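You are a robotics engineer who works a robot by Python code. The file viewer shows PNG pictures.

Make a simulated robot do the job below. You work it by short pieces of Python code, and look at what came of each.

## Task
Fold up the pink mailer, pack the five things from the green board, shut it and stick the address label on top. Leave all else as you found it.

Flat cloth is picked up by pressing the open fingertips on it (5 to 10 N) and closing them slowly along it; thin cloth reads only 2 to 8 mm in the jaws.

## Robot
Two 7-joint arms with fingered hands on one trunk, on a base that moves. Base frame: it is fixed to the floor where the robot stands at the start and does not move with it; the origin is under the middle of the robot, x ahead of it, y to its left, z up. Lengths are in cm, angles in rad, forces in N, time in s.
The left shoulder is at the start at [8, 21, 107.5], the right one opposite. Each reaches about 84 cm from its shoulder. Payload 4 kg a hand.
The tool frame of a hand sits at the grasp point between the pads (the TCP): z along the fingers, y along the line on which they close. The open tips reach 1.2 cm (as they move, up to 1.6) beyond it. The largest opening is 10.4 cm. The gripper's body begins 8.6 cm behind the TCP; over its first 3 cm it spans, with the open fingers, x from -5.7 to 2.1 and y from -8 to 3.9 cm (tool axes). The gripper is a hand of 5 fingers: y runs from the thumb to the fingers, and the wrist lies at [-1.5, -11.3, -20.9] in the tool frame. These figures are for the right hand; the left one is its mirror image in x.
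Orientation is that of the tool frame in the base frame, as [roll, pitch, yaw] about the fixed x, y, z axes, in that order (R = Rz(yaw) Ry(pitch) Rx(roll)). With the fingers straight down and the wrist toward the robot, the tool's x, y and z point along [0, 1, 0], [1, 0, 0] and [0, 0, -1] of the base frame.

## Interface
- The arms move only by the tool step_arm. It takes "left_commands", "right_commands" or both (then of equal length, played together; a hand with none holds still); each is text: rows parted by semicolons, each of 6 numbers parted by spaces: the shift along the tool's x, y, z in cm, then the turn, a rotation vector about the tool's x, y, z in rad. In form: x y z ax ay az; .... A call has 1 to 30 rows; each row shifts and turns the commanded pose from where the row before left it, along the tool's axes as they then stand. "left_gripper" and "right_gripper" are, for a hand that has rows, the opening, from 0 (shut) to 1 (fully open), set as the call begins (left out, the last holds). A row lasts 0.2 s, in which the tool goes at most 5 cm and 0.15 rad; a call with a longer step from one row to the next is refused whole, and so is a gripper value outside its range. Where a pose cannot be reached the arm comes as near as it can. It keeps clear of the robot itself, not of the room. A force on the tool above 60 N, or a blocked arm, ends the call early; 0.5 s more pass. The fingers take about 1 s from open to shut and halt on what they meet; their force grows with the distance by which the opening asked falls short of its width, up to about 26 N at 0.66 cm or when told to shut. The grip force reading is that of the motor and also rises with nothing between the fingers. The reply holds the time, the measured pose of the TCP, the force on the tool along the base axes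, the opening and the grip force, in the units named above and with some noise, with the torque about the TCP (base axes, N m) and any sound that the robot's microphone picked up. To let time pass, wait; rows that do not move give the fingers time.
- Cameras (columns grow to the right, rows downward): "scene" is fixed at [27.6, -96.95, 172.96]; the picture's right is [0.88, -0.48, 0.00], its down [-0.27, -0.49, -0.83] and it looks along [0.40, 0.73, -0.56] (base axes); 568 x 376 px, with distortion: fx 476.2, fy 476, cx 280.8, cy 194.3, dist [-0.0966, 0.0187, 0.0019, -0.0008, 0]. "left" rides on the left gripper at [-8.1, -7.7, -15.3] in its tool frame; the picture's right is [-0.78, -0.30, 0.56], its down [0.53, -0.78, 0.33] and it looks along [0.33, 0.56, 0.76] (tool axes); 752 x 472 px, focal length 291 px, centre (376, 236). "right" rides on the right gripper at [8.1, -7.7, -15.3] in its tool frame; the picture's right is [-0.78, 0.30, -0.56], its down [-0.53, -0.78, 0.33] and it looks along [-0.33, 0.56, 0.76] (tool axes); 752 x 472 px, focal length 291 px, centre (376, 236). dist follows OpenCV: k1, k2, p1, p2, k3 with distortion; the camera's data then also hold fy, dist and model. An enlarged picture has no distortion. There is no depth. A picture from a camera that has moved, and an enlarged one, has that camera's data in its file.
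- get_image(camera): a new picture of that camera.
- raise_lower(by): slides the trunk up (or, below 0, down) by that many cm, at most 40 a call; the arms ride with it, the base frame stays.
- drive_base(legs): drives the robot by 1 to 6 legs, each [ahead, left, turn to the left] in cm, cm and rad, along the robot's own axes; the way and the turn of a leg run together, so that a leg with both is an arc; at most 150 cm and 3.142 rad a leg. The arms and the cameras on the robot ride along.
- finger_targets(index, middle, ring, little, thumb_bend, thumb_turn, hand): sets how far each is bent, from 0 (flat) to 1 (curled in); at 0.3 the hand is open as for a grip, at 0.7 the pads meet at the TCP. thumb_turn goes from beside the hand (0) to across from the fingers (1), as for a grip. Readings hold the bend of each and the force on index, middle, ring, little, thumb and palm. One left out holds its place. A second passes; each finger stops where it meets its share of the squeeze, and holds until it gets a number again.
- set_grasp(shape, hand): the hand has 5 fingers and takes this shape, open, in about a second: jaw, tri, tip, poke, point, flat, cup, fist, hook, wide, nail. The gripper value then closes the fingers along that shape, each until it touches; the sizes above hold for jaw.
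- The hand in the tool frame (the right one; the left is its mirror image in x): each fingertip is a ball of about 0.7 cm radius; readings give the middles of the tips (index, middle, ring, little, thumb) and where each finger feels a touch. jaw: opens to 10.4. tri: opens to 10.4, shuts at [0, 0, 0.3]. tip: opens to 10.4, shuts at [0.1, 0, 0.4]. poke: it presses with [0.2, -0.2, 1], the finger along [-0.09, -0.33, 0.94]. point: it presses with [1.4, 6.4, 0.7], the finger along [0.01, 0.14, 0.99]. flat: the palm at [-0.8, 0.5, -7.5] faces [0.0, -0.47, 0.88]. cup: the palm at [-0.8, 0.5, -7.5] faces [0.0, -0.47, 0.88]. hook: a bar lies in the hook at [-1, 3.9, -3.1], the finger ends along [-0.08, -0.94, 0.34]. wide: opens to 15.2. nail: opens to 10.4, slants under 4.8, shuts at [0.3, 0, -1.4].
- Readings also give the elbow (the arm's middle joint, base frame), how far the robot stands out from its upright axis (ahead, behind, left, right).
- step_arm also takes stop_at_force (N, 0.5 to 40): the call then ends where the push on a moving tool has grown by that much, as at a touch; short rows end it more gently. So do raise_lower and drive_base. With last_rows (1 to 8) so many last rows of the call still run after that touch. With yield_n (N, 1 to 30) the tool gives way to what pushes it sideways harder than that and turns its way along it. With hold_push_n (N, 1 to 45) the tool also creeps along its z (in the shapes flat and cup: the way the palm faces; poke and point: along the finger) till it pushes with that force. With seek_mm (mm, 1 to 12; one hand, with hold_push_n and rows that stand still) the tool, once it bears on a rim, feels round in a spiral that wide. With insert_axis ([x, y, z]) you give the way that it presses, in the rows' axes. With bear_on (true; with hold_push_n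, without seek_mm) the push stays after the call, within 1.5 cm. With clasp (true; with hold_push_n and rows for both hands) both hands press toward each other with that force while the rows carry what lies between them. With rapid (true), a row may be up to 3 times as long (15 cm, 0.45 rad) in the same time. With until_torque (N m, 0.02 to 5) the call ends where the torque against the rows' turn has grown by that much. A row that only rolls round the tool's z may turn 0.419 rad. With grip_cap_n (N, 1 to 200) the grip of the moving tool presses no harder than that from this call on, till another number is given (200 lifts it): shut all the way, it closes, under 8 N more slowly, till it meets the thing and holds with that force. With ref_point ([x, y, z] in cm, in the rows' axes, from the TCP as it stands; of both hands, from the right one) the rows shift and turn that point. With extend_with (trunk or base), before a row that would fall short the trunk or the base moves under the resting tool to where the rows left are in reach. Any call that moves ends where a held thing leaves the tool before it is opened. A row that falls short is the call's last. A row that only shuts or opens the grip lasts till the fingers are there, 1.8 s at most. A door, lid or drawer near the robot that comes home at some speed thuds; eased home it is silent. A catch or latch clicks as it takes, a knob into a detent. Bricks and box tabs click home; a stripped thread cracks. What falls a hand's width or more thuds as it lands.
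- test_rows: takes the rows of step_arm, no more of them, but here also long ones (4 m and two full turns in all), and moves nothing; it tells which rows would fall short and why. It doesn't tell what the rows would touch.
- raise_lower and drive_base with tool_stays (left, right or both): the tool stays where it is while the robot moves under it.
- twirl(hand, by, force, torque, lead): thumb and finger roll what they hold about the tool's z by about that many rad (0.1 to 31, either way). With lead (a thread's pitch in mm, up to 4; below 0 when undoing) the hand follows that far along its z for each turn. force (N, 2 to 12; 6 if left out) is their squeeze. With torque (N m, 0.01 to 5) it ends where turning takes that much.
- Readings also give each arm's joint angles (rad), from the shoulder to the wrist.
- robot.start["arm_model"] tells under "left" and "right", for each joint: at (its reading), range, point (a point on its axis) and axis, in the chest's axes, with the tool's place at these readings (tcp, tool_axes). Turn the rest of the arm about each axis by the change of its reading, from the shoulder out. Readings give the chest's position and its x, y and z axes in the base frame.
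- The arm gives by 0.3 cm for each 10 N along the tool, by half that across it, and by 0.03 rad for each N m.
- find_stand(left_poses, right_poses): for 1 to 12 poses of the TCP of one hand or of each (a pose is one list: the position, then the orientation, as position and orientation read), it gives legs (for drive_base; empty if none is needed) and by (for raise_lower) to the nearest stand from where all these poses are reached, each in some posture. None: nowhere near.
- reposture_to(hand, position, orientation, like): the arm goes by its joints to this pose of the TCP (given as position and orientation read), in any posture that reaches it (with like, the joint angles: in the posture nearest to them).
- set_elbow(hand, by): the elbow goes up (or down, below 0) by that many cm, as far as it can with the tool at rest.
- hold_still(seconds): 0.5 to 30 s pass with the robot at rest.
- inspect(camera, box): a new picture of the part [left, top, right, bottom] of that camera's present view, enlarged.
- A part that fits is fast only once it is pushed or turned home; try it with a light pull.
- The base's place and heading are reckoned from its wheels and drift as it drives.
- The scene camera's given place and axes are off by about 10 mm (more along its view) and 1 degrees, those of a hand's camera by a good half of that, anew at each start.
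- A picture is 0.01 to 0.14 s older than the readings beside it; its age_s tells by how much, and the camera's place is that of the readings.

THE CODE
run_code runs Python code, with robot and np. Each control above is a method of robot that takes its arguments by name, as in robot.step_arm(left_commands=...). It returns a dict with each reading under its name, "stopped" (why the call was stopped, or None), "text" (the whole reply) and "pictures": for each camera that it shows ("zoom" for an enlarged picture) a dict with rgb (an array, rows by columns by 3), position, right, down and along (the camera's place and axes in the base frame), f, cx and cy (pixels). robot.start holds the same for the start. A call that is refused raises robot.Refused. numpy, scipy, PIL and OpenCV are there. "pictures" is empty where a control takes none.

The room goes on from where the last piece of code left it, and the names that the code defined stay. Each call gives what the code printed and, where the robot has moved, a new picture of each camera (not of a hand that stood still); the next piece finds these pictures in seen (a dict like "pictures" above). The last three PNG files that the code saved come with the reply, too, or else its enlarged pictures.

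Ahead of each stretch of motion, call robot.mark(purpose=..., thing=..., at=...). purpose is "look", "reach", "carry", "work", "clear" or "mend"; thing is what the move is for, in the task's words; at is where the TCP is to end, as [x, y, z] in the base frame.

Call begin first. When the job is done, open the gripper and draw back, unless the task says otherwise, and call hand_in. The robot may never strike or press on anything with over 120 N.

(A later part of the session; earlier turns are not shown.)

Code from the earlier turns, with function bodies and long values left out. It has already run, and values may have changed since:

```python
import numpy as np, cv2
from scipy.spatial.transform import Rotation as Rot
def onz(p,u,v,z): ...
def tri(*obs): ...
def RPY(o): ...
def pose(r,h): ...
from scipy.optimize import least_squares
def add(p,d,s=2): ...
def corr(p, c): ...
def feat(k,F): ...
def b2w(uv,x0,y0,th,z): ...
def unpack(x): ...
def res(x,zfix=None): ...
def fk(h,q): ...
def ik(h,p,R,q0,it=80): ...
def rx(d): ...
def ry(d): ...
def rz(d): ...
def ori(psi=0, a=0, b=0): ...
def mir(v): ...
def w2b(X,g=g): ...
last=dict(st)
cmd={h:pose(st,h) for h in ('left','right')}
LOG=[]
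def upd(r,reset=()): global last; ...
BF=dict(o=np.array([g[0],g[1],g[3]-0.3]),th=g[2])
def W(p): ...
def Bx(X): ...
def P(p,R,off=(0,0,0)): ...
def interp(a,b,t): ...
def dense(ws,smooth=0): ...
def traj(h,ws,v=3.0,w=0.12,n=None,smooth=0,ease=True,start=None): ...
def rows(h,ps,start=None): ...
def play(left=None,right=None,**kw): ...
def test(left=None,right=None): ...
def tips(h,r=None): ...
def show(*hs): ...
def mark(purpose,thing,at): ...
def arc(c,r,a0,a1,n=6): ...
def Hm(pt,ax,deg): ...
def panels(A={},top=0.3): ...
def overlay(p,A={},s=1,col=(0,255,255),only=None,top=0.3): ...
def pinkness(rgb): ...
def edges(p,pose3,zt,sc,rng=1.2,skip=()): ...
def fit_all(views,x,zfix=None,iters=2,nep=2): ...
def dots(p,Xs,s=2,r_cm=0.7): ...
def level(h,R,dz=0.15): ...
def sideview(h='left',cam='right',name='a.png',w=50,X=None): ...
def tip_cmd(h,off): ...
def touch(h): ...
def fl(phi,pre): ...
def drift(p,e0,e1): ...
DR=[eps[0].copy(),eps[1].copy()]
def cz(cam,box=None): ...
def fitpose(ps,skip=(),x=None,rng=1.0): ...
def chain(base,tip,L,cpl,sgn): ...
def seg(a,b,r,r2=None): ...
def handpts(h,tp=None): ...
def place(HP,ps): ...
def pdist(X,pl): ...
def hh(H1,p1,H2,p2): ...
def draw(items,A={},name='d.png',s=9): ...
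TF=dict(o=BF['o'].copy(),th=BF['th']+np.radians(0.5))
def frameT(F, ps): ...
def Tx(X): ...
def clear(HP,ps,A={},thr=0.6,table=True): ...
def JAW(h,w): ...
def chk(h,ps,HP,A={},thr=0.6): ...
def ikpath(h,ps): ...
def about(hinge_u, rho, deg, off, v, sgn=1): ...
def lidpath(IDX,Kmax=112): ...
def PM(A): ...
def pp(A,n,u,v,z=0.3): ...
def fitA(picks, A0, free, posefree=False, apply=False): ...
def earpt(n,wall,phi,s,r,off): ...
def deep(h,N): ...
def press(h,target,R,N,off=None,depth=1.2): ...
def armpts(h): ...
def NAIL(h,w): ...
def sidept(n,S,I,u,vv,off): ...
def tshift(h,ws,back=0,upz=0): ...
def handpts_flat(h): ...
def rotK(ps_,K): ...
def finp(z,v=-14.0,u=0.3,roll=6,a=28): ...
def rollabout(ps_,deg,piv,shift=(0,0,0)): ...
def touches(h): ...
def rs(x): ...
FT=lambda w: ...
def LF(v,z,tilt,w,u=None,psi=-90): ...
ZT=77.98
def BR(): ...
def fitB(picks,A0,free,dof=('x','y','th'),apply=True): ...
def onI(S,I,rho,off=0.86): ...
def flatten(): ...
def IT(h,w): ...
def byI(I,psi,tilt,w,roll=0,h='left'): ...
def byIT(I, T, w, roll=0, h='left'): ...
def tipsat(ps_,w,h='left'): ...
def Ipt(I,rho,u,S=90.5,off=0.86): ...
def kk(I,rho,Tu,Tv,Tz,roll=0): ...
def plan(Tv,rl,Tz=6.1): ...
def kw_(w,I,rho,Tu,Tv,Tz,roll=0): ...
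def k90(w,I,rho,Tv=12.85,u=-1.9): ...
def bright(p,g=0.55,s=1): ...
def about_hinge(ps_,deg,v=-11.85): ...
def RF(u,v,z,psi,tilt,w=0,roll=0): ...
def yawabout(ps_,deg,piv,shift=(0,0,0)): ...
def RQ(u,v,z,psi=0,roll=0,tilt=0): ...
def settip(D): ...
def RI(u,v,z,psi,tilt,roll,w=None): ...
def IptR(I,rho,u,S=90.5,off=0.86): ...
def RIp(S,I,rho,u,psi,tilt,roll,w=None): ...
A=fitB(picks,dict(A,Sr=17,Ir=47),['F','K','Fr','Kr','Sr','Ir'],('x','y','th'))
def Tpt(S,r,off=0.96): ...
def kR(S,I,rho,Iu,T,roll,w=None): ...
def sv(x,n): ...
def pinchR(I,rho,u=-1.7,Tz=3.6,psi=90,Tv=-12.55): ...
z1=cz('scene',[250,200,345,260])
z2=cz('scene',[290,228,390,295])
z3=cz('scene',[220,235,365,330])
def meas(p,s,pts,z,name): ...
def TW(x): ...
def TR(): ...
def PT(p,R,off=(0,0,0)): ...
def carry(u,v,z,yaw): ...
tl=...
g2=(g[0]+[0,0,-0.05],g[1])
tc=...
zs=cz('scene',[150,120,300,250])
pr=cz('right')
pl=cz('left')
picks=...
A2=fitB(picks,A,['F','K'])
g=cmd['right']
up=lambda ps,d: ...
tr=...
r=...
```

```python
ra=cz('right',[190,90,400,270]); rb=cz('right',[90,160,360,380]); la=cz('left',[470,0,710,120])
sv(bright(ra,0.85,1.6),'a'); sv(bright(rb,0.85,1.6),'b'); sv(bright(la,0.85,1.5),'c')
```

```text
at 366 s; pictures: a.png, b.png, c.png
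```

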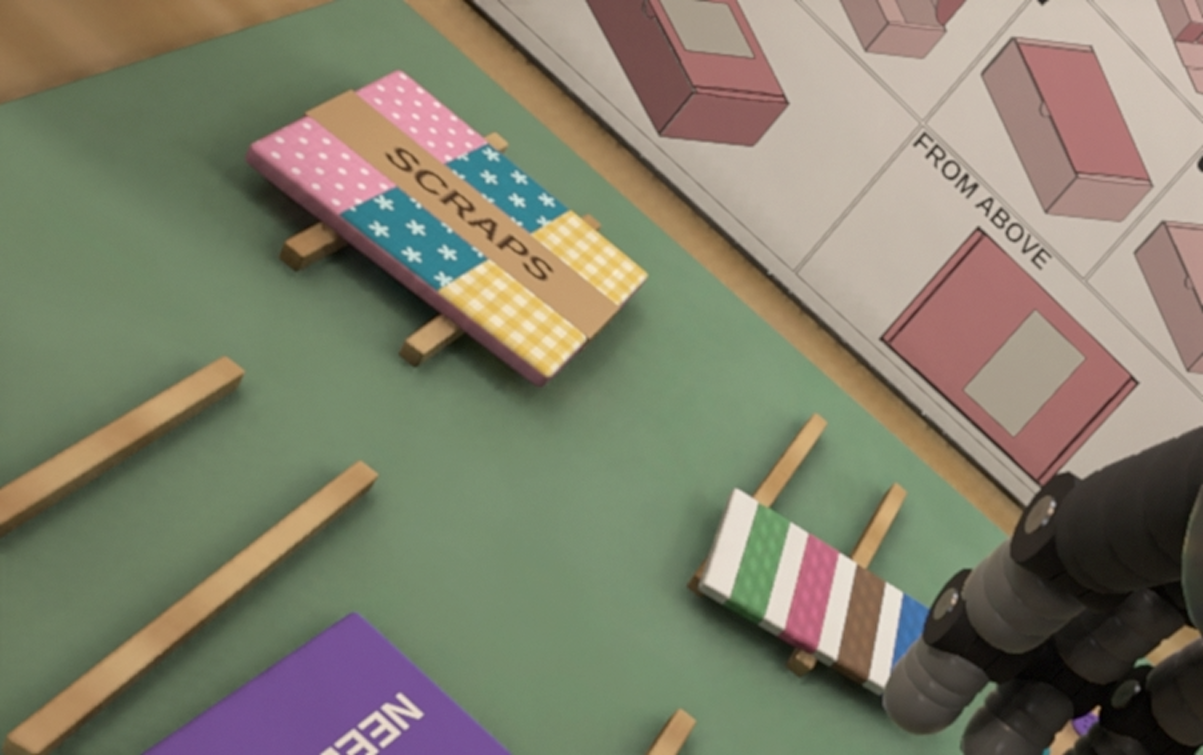

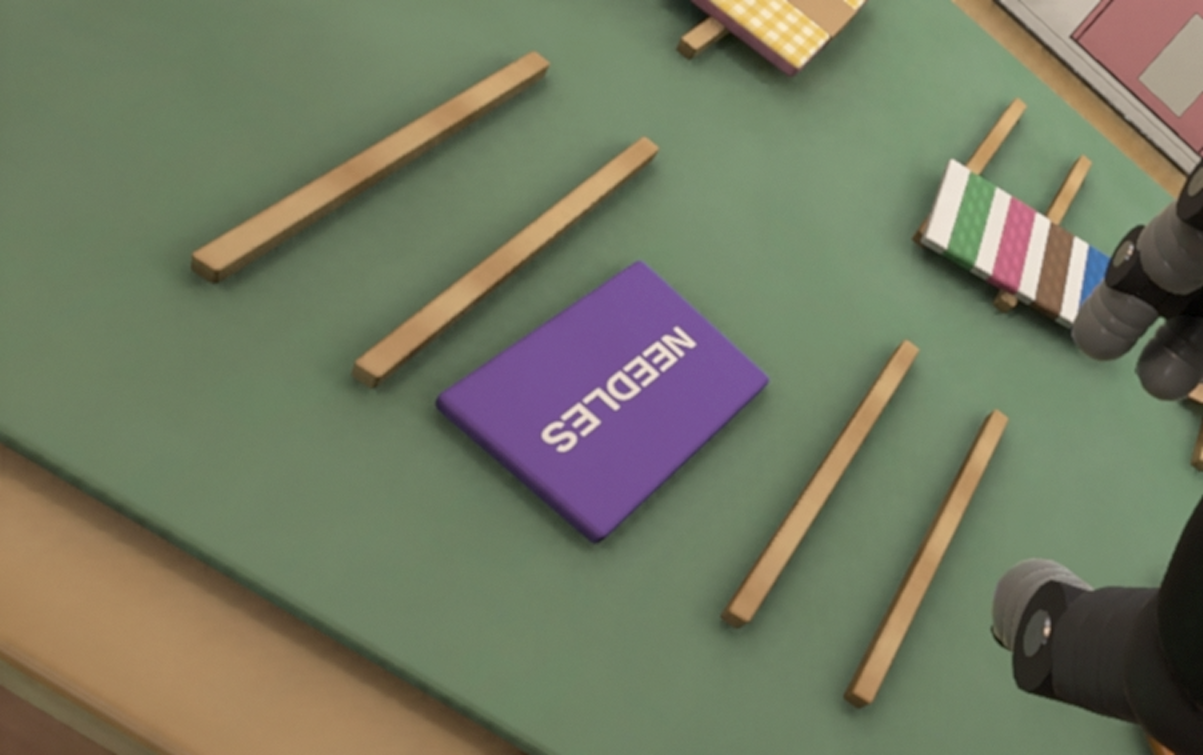

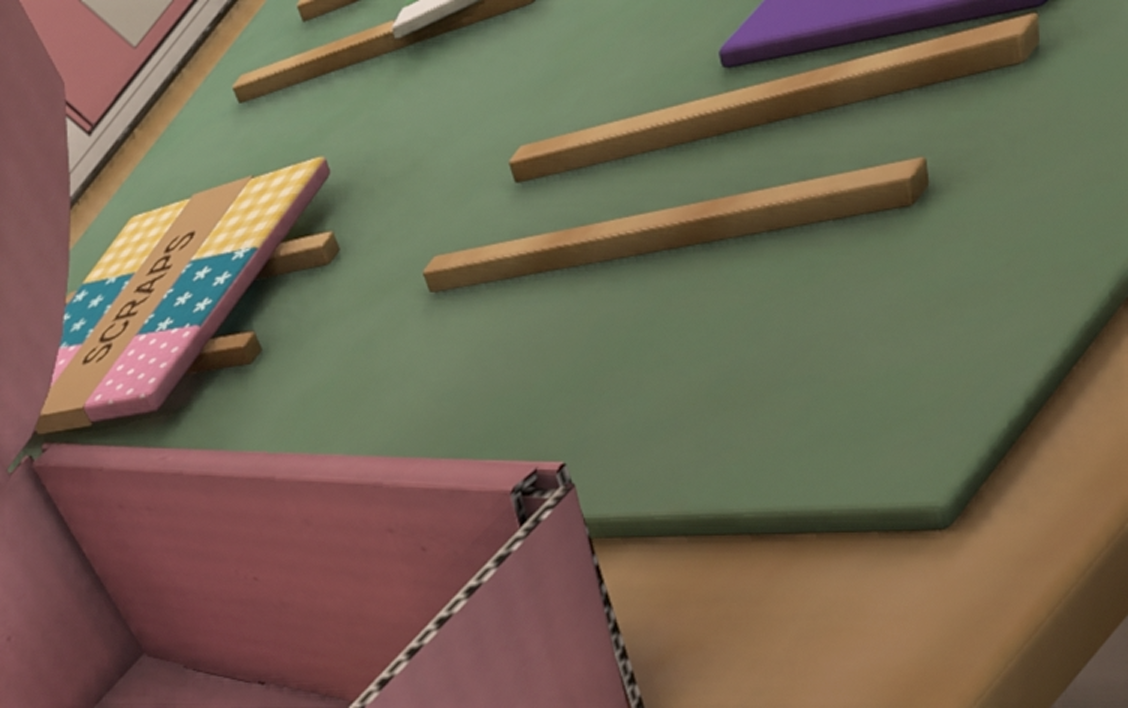

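```python
def px(p,s,x,y): return (p,(x+.5)/s-.5,(y+.5)/s-.5)
L_={'r1a near':[px(rb,1.6,205,262),px(la,1.5,916,163),px(z3,1.5,43,150)],
'r1a far':[px(rb,1.6,540,58),px(la,1.5,429,264),px(z3,1.5,218,42)],
'r1b near':[px(rb,1.6,367,369),px(la,1.5,1028,21),px(z3,1.5,101,193)],
'r1b far':[px(rb,1.6,650,143),px(la,1.5,515,153),px(z3,1.5,275,80)],
'r5a near':[px(ra,1.6,295,246),px(la,1.5,252,338),px(z1,1.4,122,274)],
'r5b near':[px(ra,1.6,413,346),px(la,1.5,329,236),px(z1,1.4,203,326)],
'sc FL':[px(ra,1.6,250,146),px(la,1.5,151,397),px(z1,1.4,97,211)],
'sc FR':[px(ra,1.6,548,378),px(la,1.5,324,157),px(z1,1.4,309,327)],
'sc BR':[px(ra,1.6,648,276),px(la,1.5,133,216),px(z1,1.4,451,227)],
'nd BL':[px(rb,1.6,638,261),px(la,1.5,722,50),px(z3,1.5,251,145)],
'r4a far':[px(ra,1.6,820,417),px(la,1.5,238,80),px(z2,1.4,298,71)],
'th BL':[px(ra,1.6,737,488),px(la,1.5,394,23),px(z2,1.4,152,138)]}
XH=[];XS=[]
for k,o in L_.items():
    X,e=tri(o[0],o[1]); Xs=onz(o[2][0],o[2][1],o[2][2],X[2]); XH.append(X); XS.append(Xs); print(k,Tx(X),e,'scene',Tx(Xs)[:2],np.round(Tx(X)-Tx(Xs),2)[:2])
```

```text
r1a near [-12.44 -40.17   1.68] [0.06, 0.06] scene [-12.3 -40.2] [-0.14  0.03]
r1a far [ -0.61 -39.66   1.6 ] [0.03, 0.03] scene [ -0.4  -39.69] [-0.21  0.03]
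r1b near [-12.28 -44.5    1.67] [0.08, 0.08] scene [-12.12 -44.64] [-0.16  0.14]
r1b far [ -0.47 -44.02   1.64] [0.03, 0.03] scene [ -0.27 -44.08] [-0.2   0.06]
r5a near [  4.37 -37.5    1.63] [0.13, 0.13] scene [  4.65 -37.41] [-0.28 -0.09]
r5b near [  4.47 -41.85   1.68] [0.05, 0.05] scene [  4.78 -41.84] [-0.3  -0.01]
sc FL [  5.87 -34.43   2.25] [0.08, 0.08] scene [  6.   -34.43] [-0.14  0.  ]
sc FR [  6.86 -45.22   2.31] [0.02, 0.02] scene [  7.07 -45.13] [-0.22 -0.09]
sc BR [ 15.02 -44.49   2.38] [0.03, 0.03] scene [ 15.04 -44.52] [-0.03  0.03]
nd BL [ -4.51 -46.77   1.48] [0.08, 0.08] scene [ -4.32 -46.87] [-0.19  0.1 ]
r4a far [ 16.77 -52.85   1.71] [0.06, 0.06] scene [ 16.92 -53.02] [-0.15  0.16]
th BL [  9.11 -52.18   2.25] [0.06, 0.06] scene [  9.3  -52.37] [-0.19  0.19]
at 366 s; pictures: none, as the robot has not moved
```

```python
TF['o']=TW([-0.18,0.07,0]); DR[1]=DR[1]+np.r_[(TR()@[-0.18,0.07,0])[:2],0]
for p in (z1,z2,z3): p['position']=p['position']+TR()@[-0.18,0.07,0]
pr=cz('right'); pl=cz('left'); zs=cz('scene',[130,110,280,250])
sv(overlay(pl,A,2)[0:700,400:1400],'a'); sv(overlay(zs,A,1.5),'b')
IT_={}
def meas(p,s,pts,z,name):
    X=np.array([Tx(onz(p,(x+.5)/s-.5,(y+.5)/s-.5,ZT+z)) for x,y in pts]); 
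    d=np.roll(X,-1,0)-X
    print(name,'c',np.round(X.mean(0),2),'sides',np.round(np.linalg.norm(d,axis=1),2),'dirs',np.round(np.degrees(np.arctan2(d[:,1],d[:,0])),0),np.round(X[:,:2],1).tolist()); IT_[name]=X; return X
meas(z1,1.4,[(97,211),(240,113),(451,227),(309,327)],2.3,'scraps_s')
meas(ra,1.6,[(249,146),(399,70),(648,276),(548,378)],2.3,'scraps')
meas(rb,1.6,[(437,399),(638,260),(769,381),(598,540)],1.4,'needles')
meas(z3,1.5,[(130,209),(251,145),(319,206),(195,271)],1.4,'needles_s')
meas(z2,1.4,[(86,208),(152,138),(378,229),(316,303)],2.25,'thread')
meas(z3,1.5,[(560,420),(665,342),(775,428),(672,505)],1.6,'hoop')
for w in (0,2,4,6,8,10.4): print(w,JAW('right',w).tolist())
for ps in (PT([10.5,-39.8,2.3],ori(95)),PT([10.5,-39.8,9],ori(95)),PT([-3,-73.7,2],ori(10)),PT([8.3,-59.5,2.3],ori(14)),PT([12.5,-68,2],ori(9)),PT([12.5,-68,2],ori(99)),P([0.5,0,1.5],ori(90)),P([0.5,0,3],ori(0))):
    print(Tx(ps[0]),robot.test_rows(right_commands=rows('right',[ps]))['text'].split('\n')[0][:300])
```

```text
scraps_s c [ 10.59 -39.4    2.3 ] sides [ 8.32 10.94  8.07 10.69] dirs [   6.  -85. -175.   96.] [[6.0, -34.5], [14.2, -33.5], [15.1, -44.5], [7.1, -45.1]]
scraps c [ 10.72 -39.5    2.3 ] sides [ 8.33 10.87  8.31 10.85] dirs [   5.  -85. -175.   95.] [[6.1, -34.5], [14.4, -33.7], [15.4, -44.5], [7.1, -45.3]]
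needles c [ -8.08 -49.28   1.4 ] sides [7.36 5.69 7.37 5.58] dirs [ -5. -95. 174.  84.] [[-11.5, -46.2], [-4.1, -46.8], [-4.7, -52.4], [-12.0, -51.7]]
needles_s c [ -8.16 -49.3    1.4 ] sides [7.38 5.65 7.34 5.47] dirs [ -4. -95. 174.  86.] [[-11.6, -46.3], [-4.3, -46.8], [-4.7, -52.4], [-12.0, -51.7]]
thread c [  8.16 -57.68   2.25] sides [4.86 9.77 4.82 9.77] dirs [  14.  -76. -166.  105.] [[4.6, -53.5], [9.3, -52.4], [11.7, -61.8], [7.0, -63.0]]
hoop c [ -2.86 -73.59   1.6 ] sides [6.96 6.86 6.62 6.67] dirs [  0. -93. 178.  90.] [[-6.3, -70.2], [0.7, -70.2], [0.4, -77.1], [-6.2, -76.9]]
0 [[0.6, 0.72, 0.38], [-1.1, 0.72, 0.42], [-2.75, 0.82, 0.0], [-4.3, 0.9199999999999999, -1.4], [0.0, -0.77, 0.28]]
2 [[0.6, 1.72, 0.38], [-1.1, 1.72, 0.42], [-2.75, 1.82, 0.0], [-4.3, 1.92, -1.4], [0.0, -1.77, 0.28]]
4 [[0.6, 2.7199999999999998, 0.38], [-1.1, 2.7199999999999998, 0.42], [-2.75, 2.82, 0.0], [-4.3, 2.92, -1.4], [0.0, -2.7699999999999996, 0.28]]
6 [[0.6, 3.7199999999999998, 0.38], [-1.1, 3.7199999999999998, 0.42], [-2.75, 3.82, 0.0], [-4.3, 3.92, -1.4], [0.0, -3.7699999999999996, 0.28]]
8 [[0.6, 4.72, 0.38], [-1.1, 4.72, 0.42], [-2.75, 4.819999999999999, 0.0], [-4.3, 4.92, -1.4], [0.0, -4.77, 0.28]]
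10.4 [[0.6, 5.92, 0.38], [-1.1, 5.92, 0.42], [-2.75, 6.02, 0.0], [-4.3, 6.12, -1.4], [0.0, -5.97, 0.28]]
[ 10.5 -39.8   2.3] right hand would fall short: row 1 (row 1: joint 4 at its end (1 is at the shoulder); short by 0.7 cm and 0.035 rad; the last pose is in reach with the trunk moved by -5.0 cm; with extend_with the robot looks for a place from which the rows are in reach)
[ 10.5 -39.8   9. ] every row is in reach
[ -3.  -73.7   2. ] every row is in reach
[  8.3 -59.5   2.3] every row is in reach
[ 12.5 -68.    2. ] every row is in reach
[ 12.5 -68.    2. ] right hand would fall short: row 1 (row 1: joint 4 at its end (1 is at the shoulder); short by 8.9 cm and 0.436 rad; no clear posture reaches the last pose from here; it does with the base 14.1 cm ahead and -14.1 to the left; with extend_with the robot looks for a place from which the rows are in re
[ -5.98 -13.76   1.5 ] every row is in reach
[ -5.98 -13.76   3.  ] every row is in reach
at 366 s; pictures: scene, a.png, b.png
```

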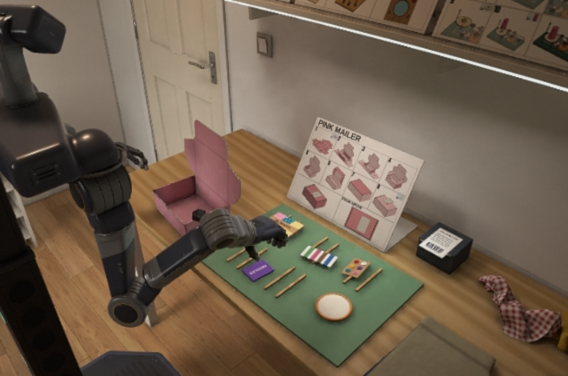

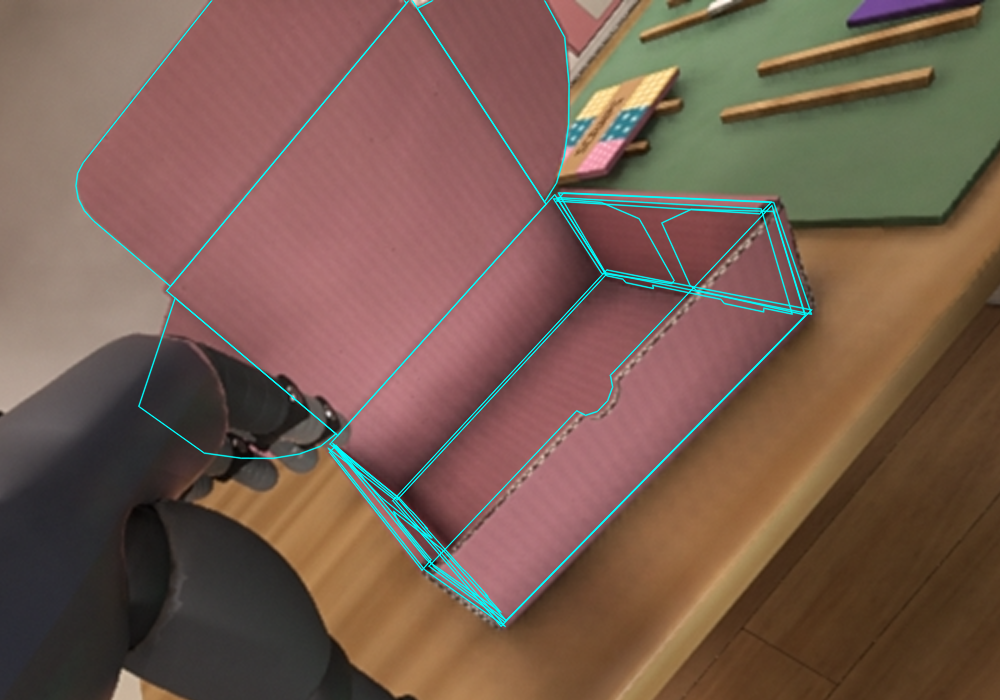

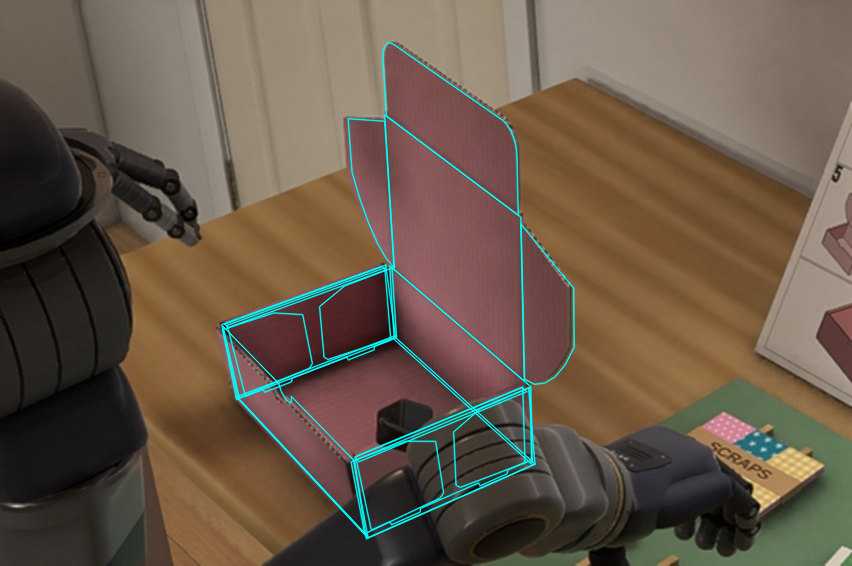

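```python
def oriR(psi,tilt=0,lean=0):
    # lean: top of the hand toward -x of table (toward the robot) for psi~90 -> rotation about tool y
    R=ori(psi,tilt); return R@Rot.from_rotvec([0,np.radians(lean),0]).as_matrix()
print(oriR(95,0,8)[:,2])
Rg=oriR(95,0,-8) if oriR(95,0,8)[0,2]<0 else oriR(95,0,8); print(Rg[:,2])
OFF=np.array([-0.25,0,0.35])
cmd['right']=pose(last,'right')
gA=PT([10.65,-39.5,5.5],Rg,OFF); gG=PT([10.65,-39.5,1.95],Rg,OFF)
tr=traj('right',[PT([2,-46,12],ori(62,6)),PT([10,-40,8],Rg,OFF),gA],v=3.6,w=0.14,smooth=2)
chk('right',tr,handpts('right',JAW('right',12.6)),A,1.0); print(len(tr)); test(right=tr+[gG])
mark('reach','scraps pack',gG[0])
r=robot.set_grasp(shape='wide',hand='right'); upd(r)
r=play(right=tr,right_gripper=12.6/15.2); print(last['right_width'],last['right_fingertips'])
def tipsT(h): 
    p,R=pose(last,h); return Tx(p+np.array(last[h+'_fingertips'])@R.T)
print(tipsT('right'))
pr=cz('right'); sv(bright(pr,0.85,1.5),'a')
```

```text
[-0.14 -0.01 -0.99]
[ 0.14  0.01 -0.99]
13
right_commands every row is in reach
right fingertips at the last pose, as now bent (base frame): [[84.9, 9.3, 79.8], [86.5, 9.8, 80.1], [88.1, 10.3, 80.6], [89.3, 10.9, 82.1], [87.2, 4.1, 80.0]]
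right joints allow a turn about the tool's z of: [3.665, -0.349]
12.62 [[0.56, 6.91, -0.45], [-1.07, 7.04, -0.33], [-2.74, 6.92, -0.68], [-4.33, 6.74, -2.65], [0.01, -6.94, -0.48]]
[[  9.25 -32.87   5.96]
 [ 10.86 -32.6    6.07]
 [ 12.47 -32.58   6.66]
 [ 13.77 -32.65   8.83]
 [ 10.97 -46.62   6.04]]
at 370 s; pictures: scene, right, a.png
```

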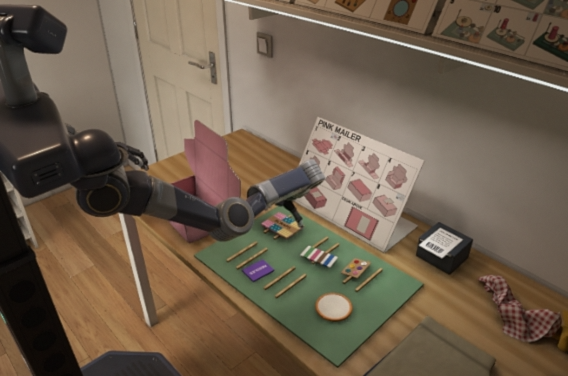

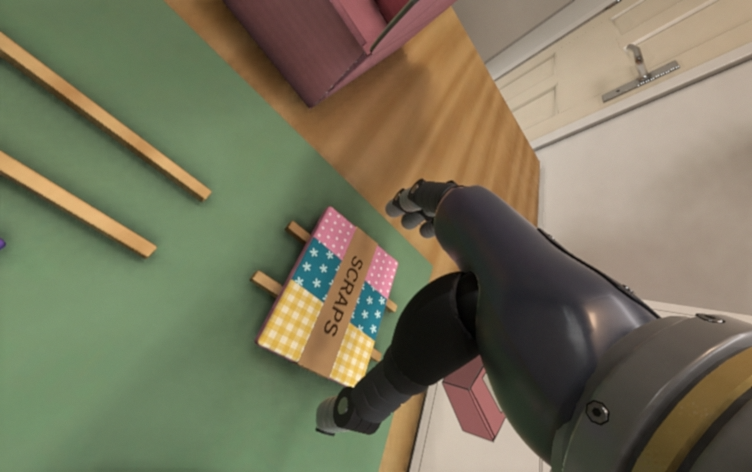

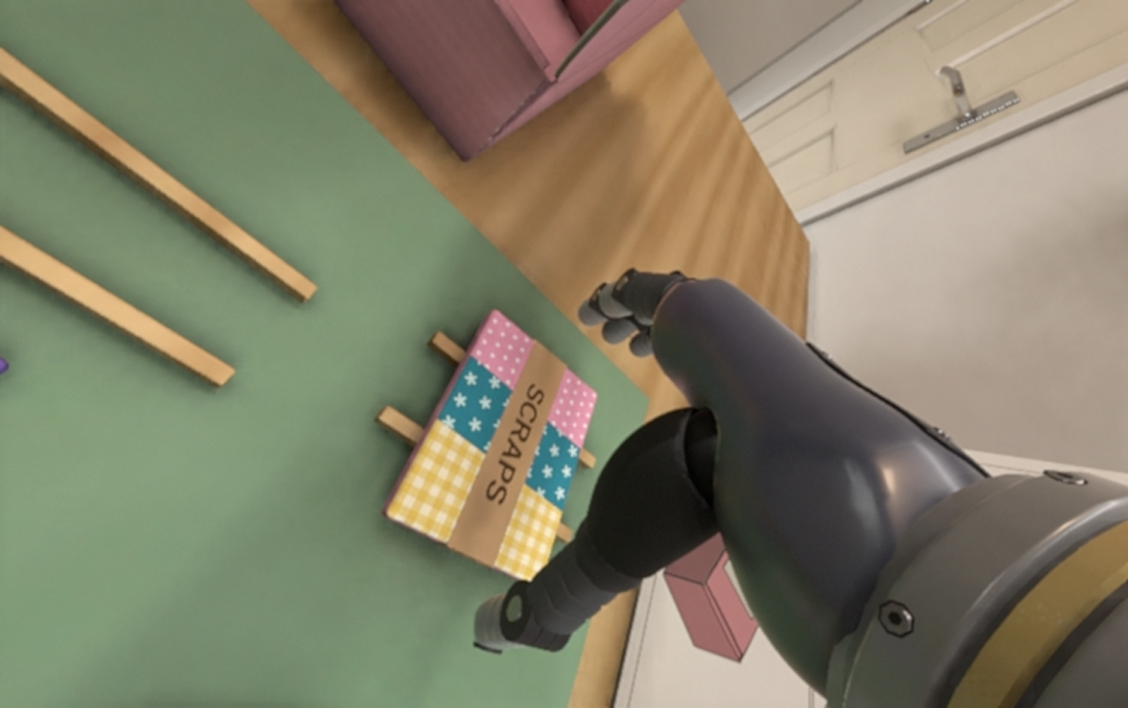

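```python
for n,a,b in (('FL',(493,308),(249,146)),('BL',(598,391),(399,70)),('FR',(388,511),(548,378)),('r5a',(437,339),(295,246)),('r5b',(383,413),(413,346)),('r1a far',(313,288),(233,364))):
    X,e=tri(px(pr,1.5,*a),px(ra,1.6,*b)); print(n,Tx(X),e)
meas(pr,1.5,[(493,308),(598,391),(560,512),(388,511)],2.3,'tmp')
print('box corner',Bx(onz(*px(pr,1.5,466,159),ZT)))
X,e=tri(px(pr,1.5,466,159),px(zs,1.5,533,465)); print(Bx(X),e)
```

```text
FL [  5.92 -34.47   2.53] [0.13, 0.13]
BL [ 13.65 -33.92   2.96] [0.18, 0.18]
FR [  7.1  -45.01   2.31] [0.27, 0.27]
r5a [  4.81 -37.39   1.63] [0.1, 0.1]
r5b [  4.88 -41.72   1.58] [0.13, 0.13]
r1a far [ -0.31 -39.48   1.66] [0.24, 0.24]
tmp c [ 10.57 -38.16   2.3 ] sides [ 8.31  7.51  8.8  10.66] dirs [   7.  -85. -152.   96.] [[6.0, -34.1], [14.3, -33.1], [14.9, -40.6], [7.1, -44.7]]
box corner [  7.58 -11.01   0.  ]
[  7.63 -11.47   0.15] [0.2, 0.2]
at 370 s; pictures: none, as the robot has not moved
```

```python
gG=(cmd['right'][0]+TR()@[0.15,0.25,-3.55],cmd['right'][1])
mark('reach','scraps pack',gG[0])
r=play(right=traj('right',[gG],n=3,ease=False))
print(tipsT('right'),last['right_ft_force'])
if not r['stopped']:
    r=play(right=[gG],right_gripper=0.0,grip_cap_n=10); print(last['right_width'],last['right_finger forces'],last['right_ft_force']); print(tipsT('right'))
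pr=cz('right',[200,150,480,470]); sv(bright(pr,0.85,1.5),'a')
```

```text
right joints allow a turn about the tool's z of: [3.491, -0.175]
[[  9.43 -32.65   2.56]
 [ 11.05 -32.38   2.68]
 [ 12.65 -32.36   3.26]
 [ 13.96 -32.43   5.44]
 [ 11.16 -46.4    2.68]] [-0.2, 0.0, -0.4]
right joints allow a turn about the tool's z of: [3.491, -0.175]
10.67 [3.9, 1.9, 1.0, 0.0, 7.6, 0.0] [-0.1, -0.9, 2.2]
[[  9.48 -33.63   1.81]
 [ 11.35 -33.77   1.97]
 [ 12.82 -33.61   2.65]
 [ 14.24 -34.07   4.39]
 [ 11.08 -45.98   2.31]]
at 373 s; pictures: scene, right, a.png
```

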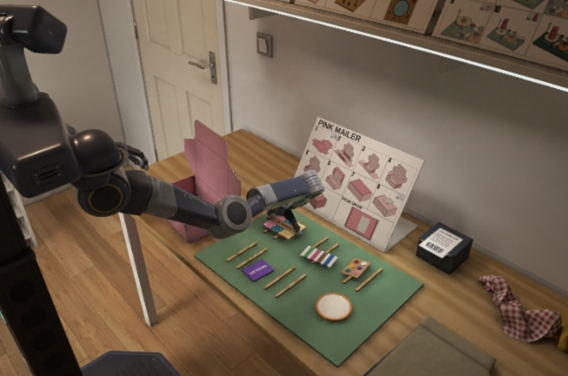

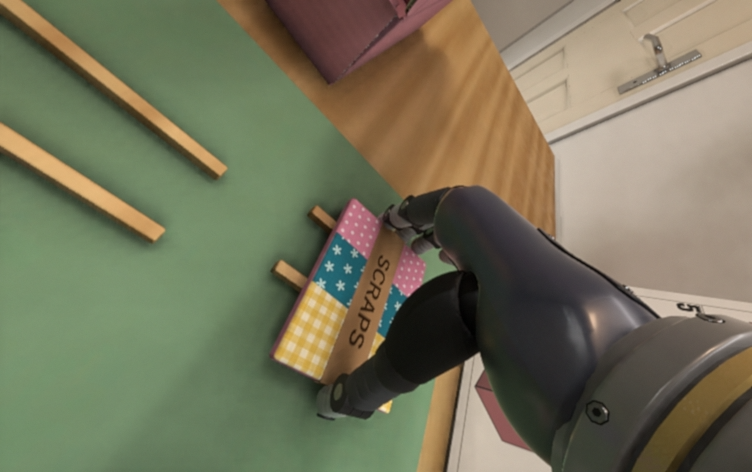

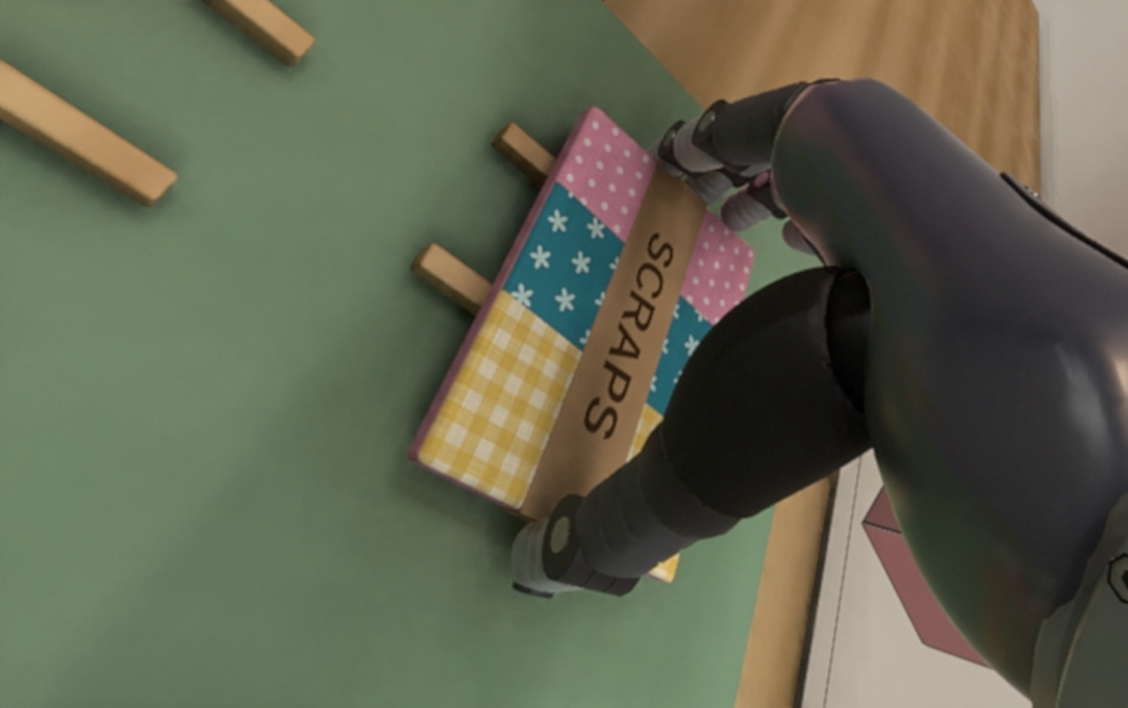

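```python
def touchT(h):
    p,R=pose(last,h); return [None if t is None else np.round(Tx(p+R@np.array(t)),2).tolist() for t in (LOG[-1].get(h+'_touch') or [])]
print(touchT('right'))
class Held:
    def __init__(s,h,C,yaw):
        g=pose(last,h); Ri=TR()@rz(yaw); s.p=Ri.T@(g[0]-TW(C)); s.R=Ri.T@g[1]
    def T(s,C,yaw,Rx=np.eye(3)):
        Ri=TR()@rz(yaw)@Rx; return (TW(C)+Ri@s.p,Ri@s.R)
    def B(s,C,yaw,Rx=np.eye(3)):
        Ri=BR()@rz(yaw)@Rx; return (W(C)+Ri@s.p,Ri@s.R)
H=Held('right',[10.65,-39.65,1.62],5)
cmd['right']=pose(last,'right')
tr=traj('right',[H.T([10.2,-39.7,4],5),H.T([2,-42.5,9],2),H.T([-9,-39,12],-3),H.B([-0.8,-12,11.5],0),H.B([0.3,-1,10.5],0),H.B([0.5,0,6],0),H.B([0.5,0,1.2],0)],v=3.0,w=0.1,smooth=2)
HPh=handpts('right')
it=np.array([[x,y,z,0.1] for x in np.linspace(-4.15,4.15,5) for y in np.linspace(-5.4,5.4,7) for z in (0,0.7)])
def withitem(HP,H,it):
    q=(it[:,:3]-H.p)@H.R; return np.vstack([HP[0],np.c_[q,it[:,3]]]),np.r_[HP[1],['item']*len(it)]
chk('right',tr,withitem(HPh,H,it),A,1.2); print(len(tr)); test(right=tr)
mark('carry','scraps pack',tr[-1][0])
r=play(right=tr[:3]); print(last['right_width'],last['right_finger forces'],last['right_ft_force'])
pr=cz('right',[200,150,480,470]); sv(bright(pr,0.85,1.2),'a')
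```

```text
[[9.49, -34.4, 2.43], [11.32, -34.26, 1.97], [12.91, -34.19, 2.45], None, [11.02, -45.31, 2.43]]
20 {'B-thtip': 0.8, 'B-item': 0.9, 'B-midtip': 0.6, 'B-idxtip': 0.4, 'tab-thtip': 1.0, 'tab-item': 1.1, 'tab-midtip': 0.8, 'tab-idxtip': 0.6}
21
right_commands every row is in reach
right fingertips at the last pose, as now bent (base frame): [[63.2, 34.5, 79.6], [64.9, 34.5, 79.8], [66.4, 34.7, 80.4], [67.8, 34.2, 82.2], [65.1, 22.3, 80.1]]
right joints allow a turn about the tool's z of: [4.538, -1.396]
9.85 [7.4, 4.3, 2.4, 0.1, 14.3, 0.0] [-0.2, -0.3, -0.8]
at 374 s; pictures: scene, right, a.png
```

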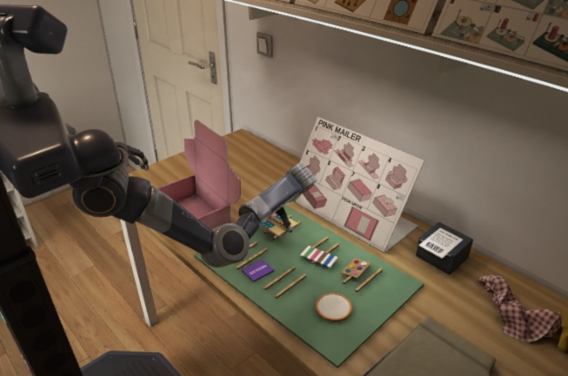

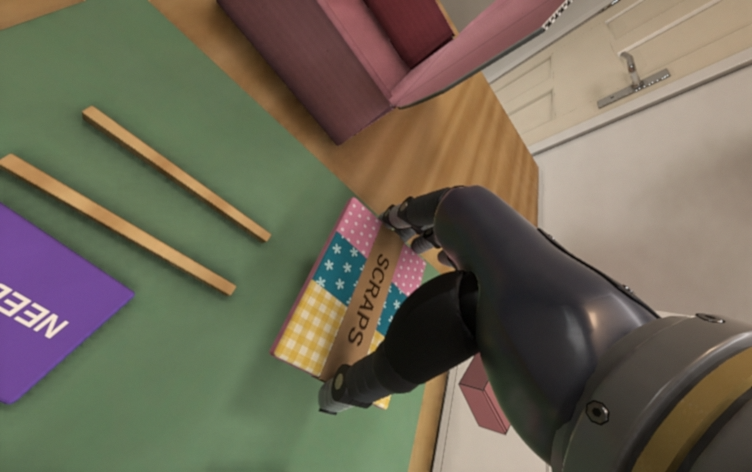

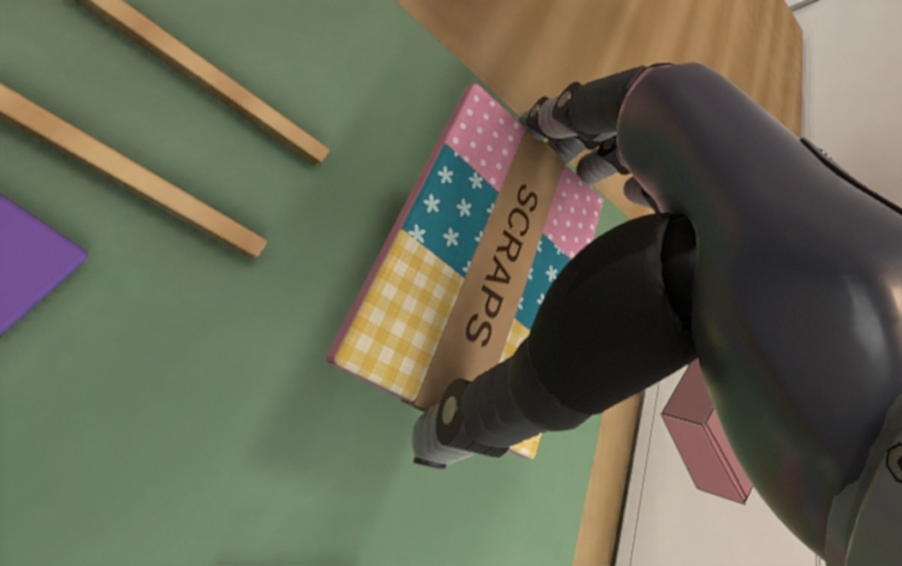

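```python
print(tipsT('right'),touchT('right'))
r=play(right=tr[3:]); show('right')
if not r['stopped']:
    r=play(right=traj('right',[H.B([0.5,0,0.55],0)],n=2,ease=False),stop_at_force=2.5); show('right')
pl=cz('left',[380,60,640,330]); sv(bright(pl,0.7,1.3),'a')
```

```text
[[  4.94 -34.78   6.83]
 [  6.58 -34.85   6.79]
 [  8.15 -34.89   7.49]
 [  9.56 -35.39   9.23]
 [  6.23 -46.97   6.96]] [[4.74, -35.57, 7.1], [6.62, -35.41, 6.85], [8.25, -35.29, 7.16], None, [6.16, -46.46, 6.99]]
right joints allow a turn about the tool's z of: [2.094, -1.92]
right tcp [0.3  0.04 2.09] err [-0.19 -0.08  0.27] 0.008 F [ 0.1  -0.01 -0.6 ] w 9.83 ff [8.1, 4.5, 1.5, 0.1, 13.3, 0.1] 
   idx [-0.27  6.01  1.76] mid [1.4  5.9  1.81] th [ 0.37 -6.14  2.06] q [ 0.2   0.66 -1.11  1.33  0.87 -1.04 -0.72]
right joints allow a turn about the tool's z of: [2.094, -1.745]
right tcp [ 0.53 -0.01  1.37] err [ 0.03 -0.13  0.2 ] 0.008 F [ 0.16 -0.32  2.3 ] w 9.86 ff [8.2, 4.8, 3.5, 0.0, 14.2, 0.0] 
   idx [-0.19  5.9   1.11] mid [1.62 5.85 1.1 ] th [ 0.52 -6.24  1.23] q [ 0.2   0.65 -1.11  1.31  0.87 -1.03 -0.73]
at 379 s; pictures: scene, right, a.png
```

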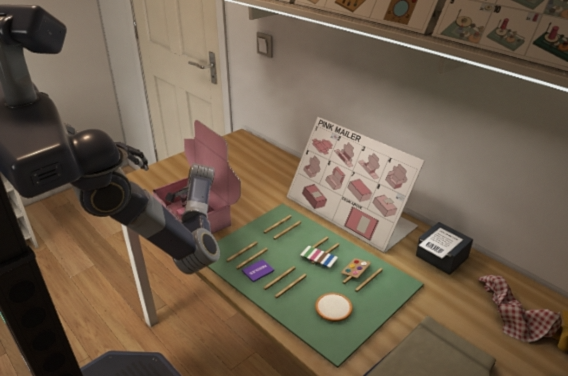

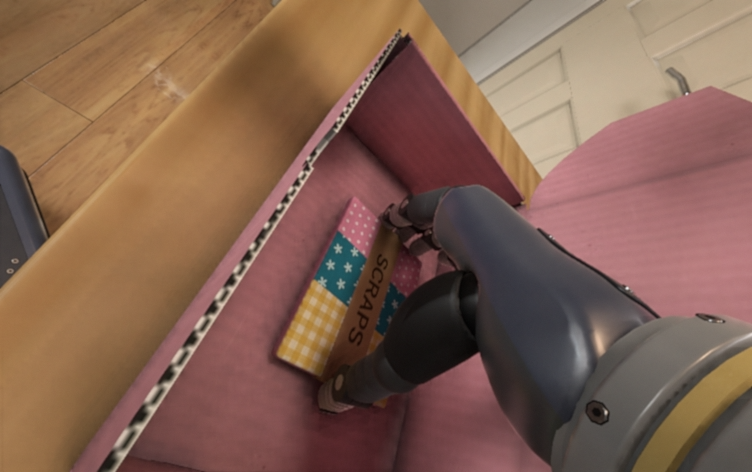

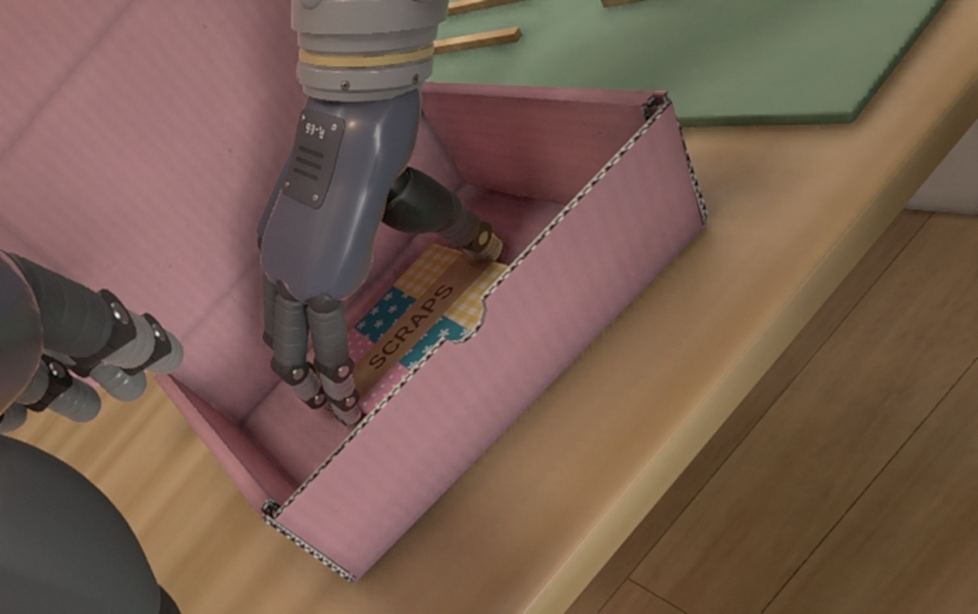

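```python
cmd['right']=pose(last,'right'); g=cmd['right']
OFFw=np.array([-0.25,0,0.3])
hA=PT([-2.86,-73.6,5.0],ori(45),OFFw)
tr=[g,up(g,0.1)]+traj('right',[up(g,5),P([-0.5,-2,12],ori(85,2)),P([-2,-17,13],ori(70,4)),PT([-6,-55,12],ori(52,4)),PT([-3.2,-72,8],ori(45),OFFw),hA],v=4.0,w=0.12,smooth=2,start=up(g,0.1))
chk('right',tr[3:],handpts('right',JAW('right',12.4)),A,1.0); print(len(tr)); test(right=tr+[up(hA,-3.8)])
mark('clear','scraps pack',tr[6][0])
r=play(right=tr[:7],right_gripper=12.0/15.2)
if not r['stopped']:
    mark('reach','embroidery hoop',up(hA,-3.6)[0]); r=play(right=tr[7:])
print(tipsT('right'),last['right_width'])
pr=cz('right'); sv(bright(pr,0.85,1.5),'a'); pl=cz('left',[380,60,640,330]); sv(bright(pl,0.7,1.0),'b')
```

```text
21
right_commands every row is in reach
right fingertips at the last pose, as now bent (base frame): [[82.6, -23.6, 79.4], [84.1, -24.7, 79.2], [85.3, -25.8, 79.6], [86.4, -27.0, 81.2], [76.7, -34.2, 79.5]]
right joints allow a turn about the tool's z of: [1.745, -2.967]
right joints allow a turn about the tool's z of: [3.665, -0.524]
[[  0.72 -68.66   5.4 ]
 [  1.98 -69.73   5.35]
 [  3.19 -70.81   5.63]
 [  4.02 -72.37   7.61]
 [ -8.46 -78.31   5.61]] 12.15
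at 386 s; pictures: scene, right, a.png, b.png
```

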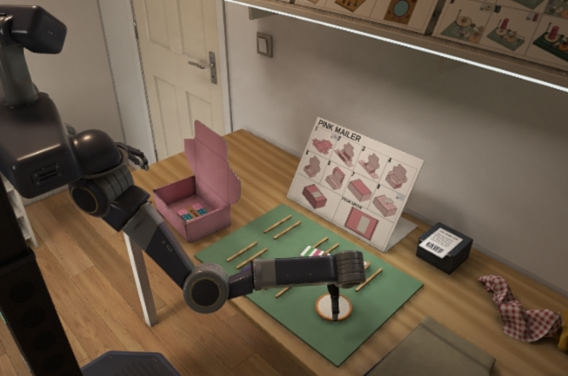

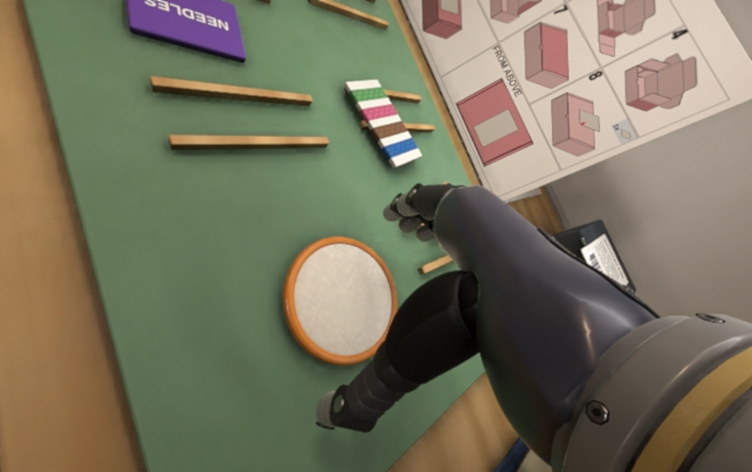

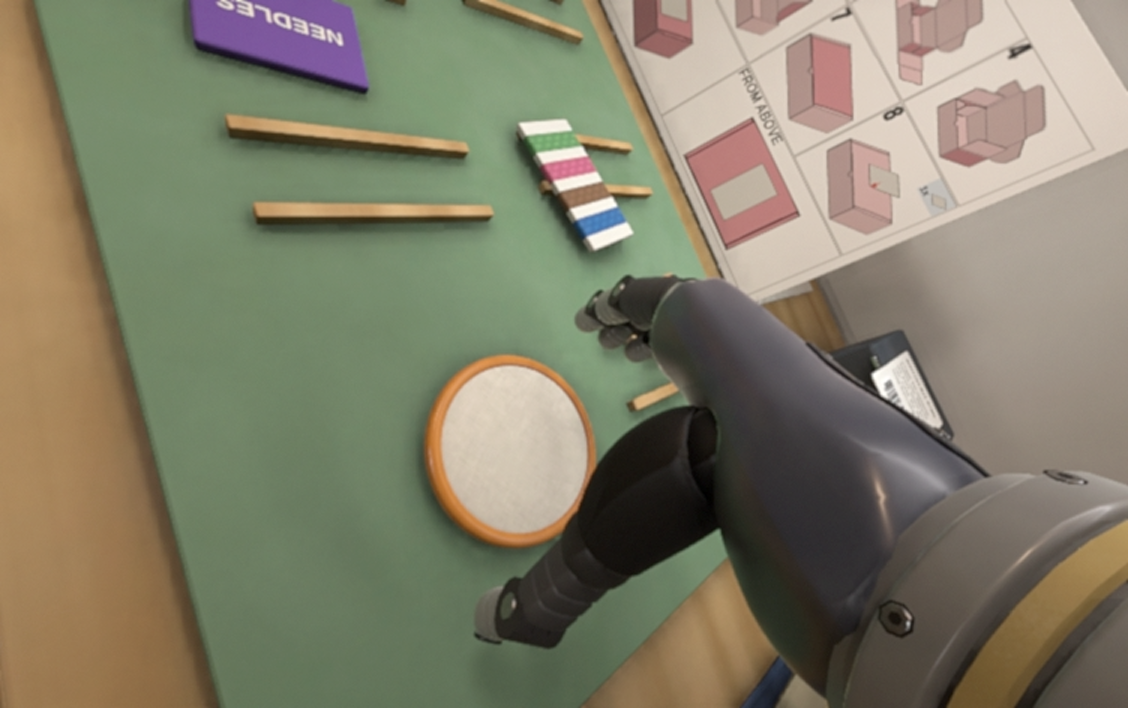

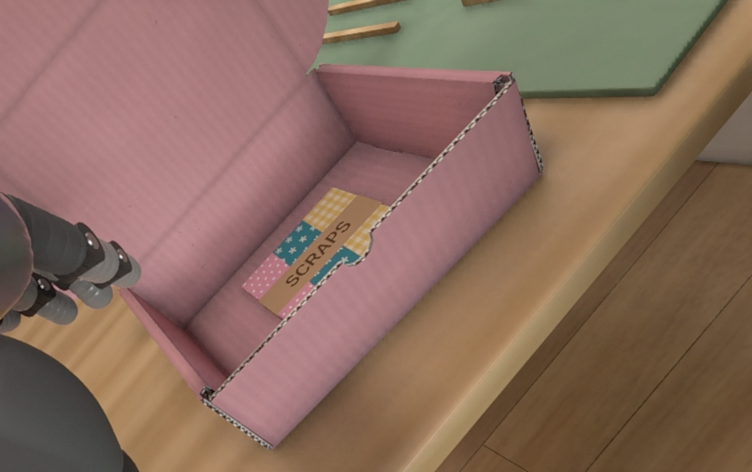

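```python
def circ(X):
    so=least_squares(lambda x:np.hypot(X[:,0]-x[0],X[:,1]-x[1])-x[2],[X[:,0].mean(),X[:,1].mean(),4]); return so.x,np.abs(so.fun).max()
im=pr['rgb'].astype(float); m=((im[...,0]>150)&(im[...,1]>135)&(im[...,2]>125)).astype(np.uint8); m[:235]=0; m[365:]=0; m[:,:288]=0; m[:,398:]=0
cs=max(cv2.findContours(m,cv2.RETR_EXTERNAL,cv2.CHAIN_APPROX_NONE)[0],key=len)[:,0]
cs=cs[~((cs[:,0]>372)&(cs[:,1]>310))]
im=z3['rgb'].astype(float); m=((im[...,0]>140)&(im[...,1]>125)&(im[...,2]>110)).astype(np.uint8); m[:228]=0; m[335:]=0; m[:,:378]=0; m[:,512:]=0
c2=max(cv2.findContours(m,cv2.RETR_EXTERNAL,cv2.CHAIN_APPROX_NONE)[0],key=len)[:,0]
for z in (1.2,1.5,1.8):
    print(z,circ(np.array([Tx(onz(pr,x,y,ZT+z)) for x,y in cs[::4]])),circ(np.array([Tx(onz(z3,x,y,ZT+z)) for x,y in c2[::4]])))
print(circ(np.array([Tx(onz(*px(pr,1.5,x,y),ZT+1.25)) for x,y in ((425,450),(507,354),(597,450),(515,548),(447,385),(452,520),(565,378))])))
meas(pr,1.5,[(518,122),(566,119),(633,230),(588,242)],2.25,'thread_r')
print([ (Tx(tri(px(pr,1.5,*a),px(z3,1.5,*b))[0])) for a,b in (((228,119),(262,311)),((465,145),(437,188)),((256,205),(328,361)),((491,208),(503,231)))])
zn=cz('right',[110,0,340,160]); sv(bright(zn,0.8,1.5),'a')
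zlab=cz('right',[545,205,665,310]); sv(bright(zlab,0.7,1.3),'b')
```

```text
1.2 (array([ -2.52, -73.41,   4.2 ]), np.float64(0.04557640184162981)) (array([ -2.48, -73.2 ,   4.11]), np.float64(0.05557289334792337))
1.5 (array([ -2.71, -73.4 ,   4.13]), np.float64(0.04488339121026019)) (array([ -2.7 , -73.37,   4.1 ]), np.float64(0.05539532024289606))
1.8 (array([ -2.89, -73.4 ,   4.07]), np.float64(0.04419038039358192)) (array([ -2.91, -73.55,   4.09]), np.float64(0.055217747200450695))
(array([ -2.53, -73.47,   4.96]), np.float64(0.08325892079257269))
thread_r c [  8.1  -57.35   2.25] sides [5.02 9.61 5.31 9.27] dirs [  14.  -74. -169.  104.] [[4.5, -53.4], [9.3, -52.2], [11.9, -61.4], [6.7, -62.4]]
[array([-11.61, -56.08,   1.69]), array([ -1.12, -56.94,   3.31]), array([-11.39, -60.32,   1.56]), array([  5.62, -55.03,  -5.16])]
at 386 s; pictures: a.png, b.png
```

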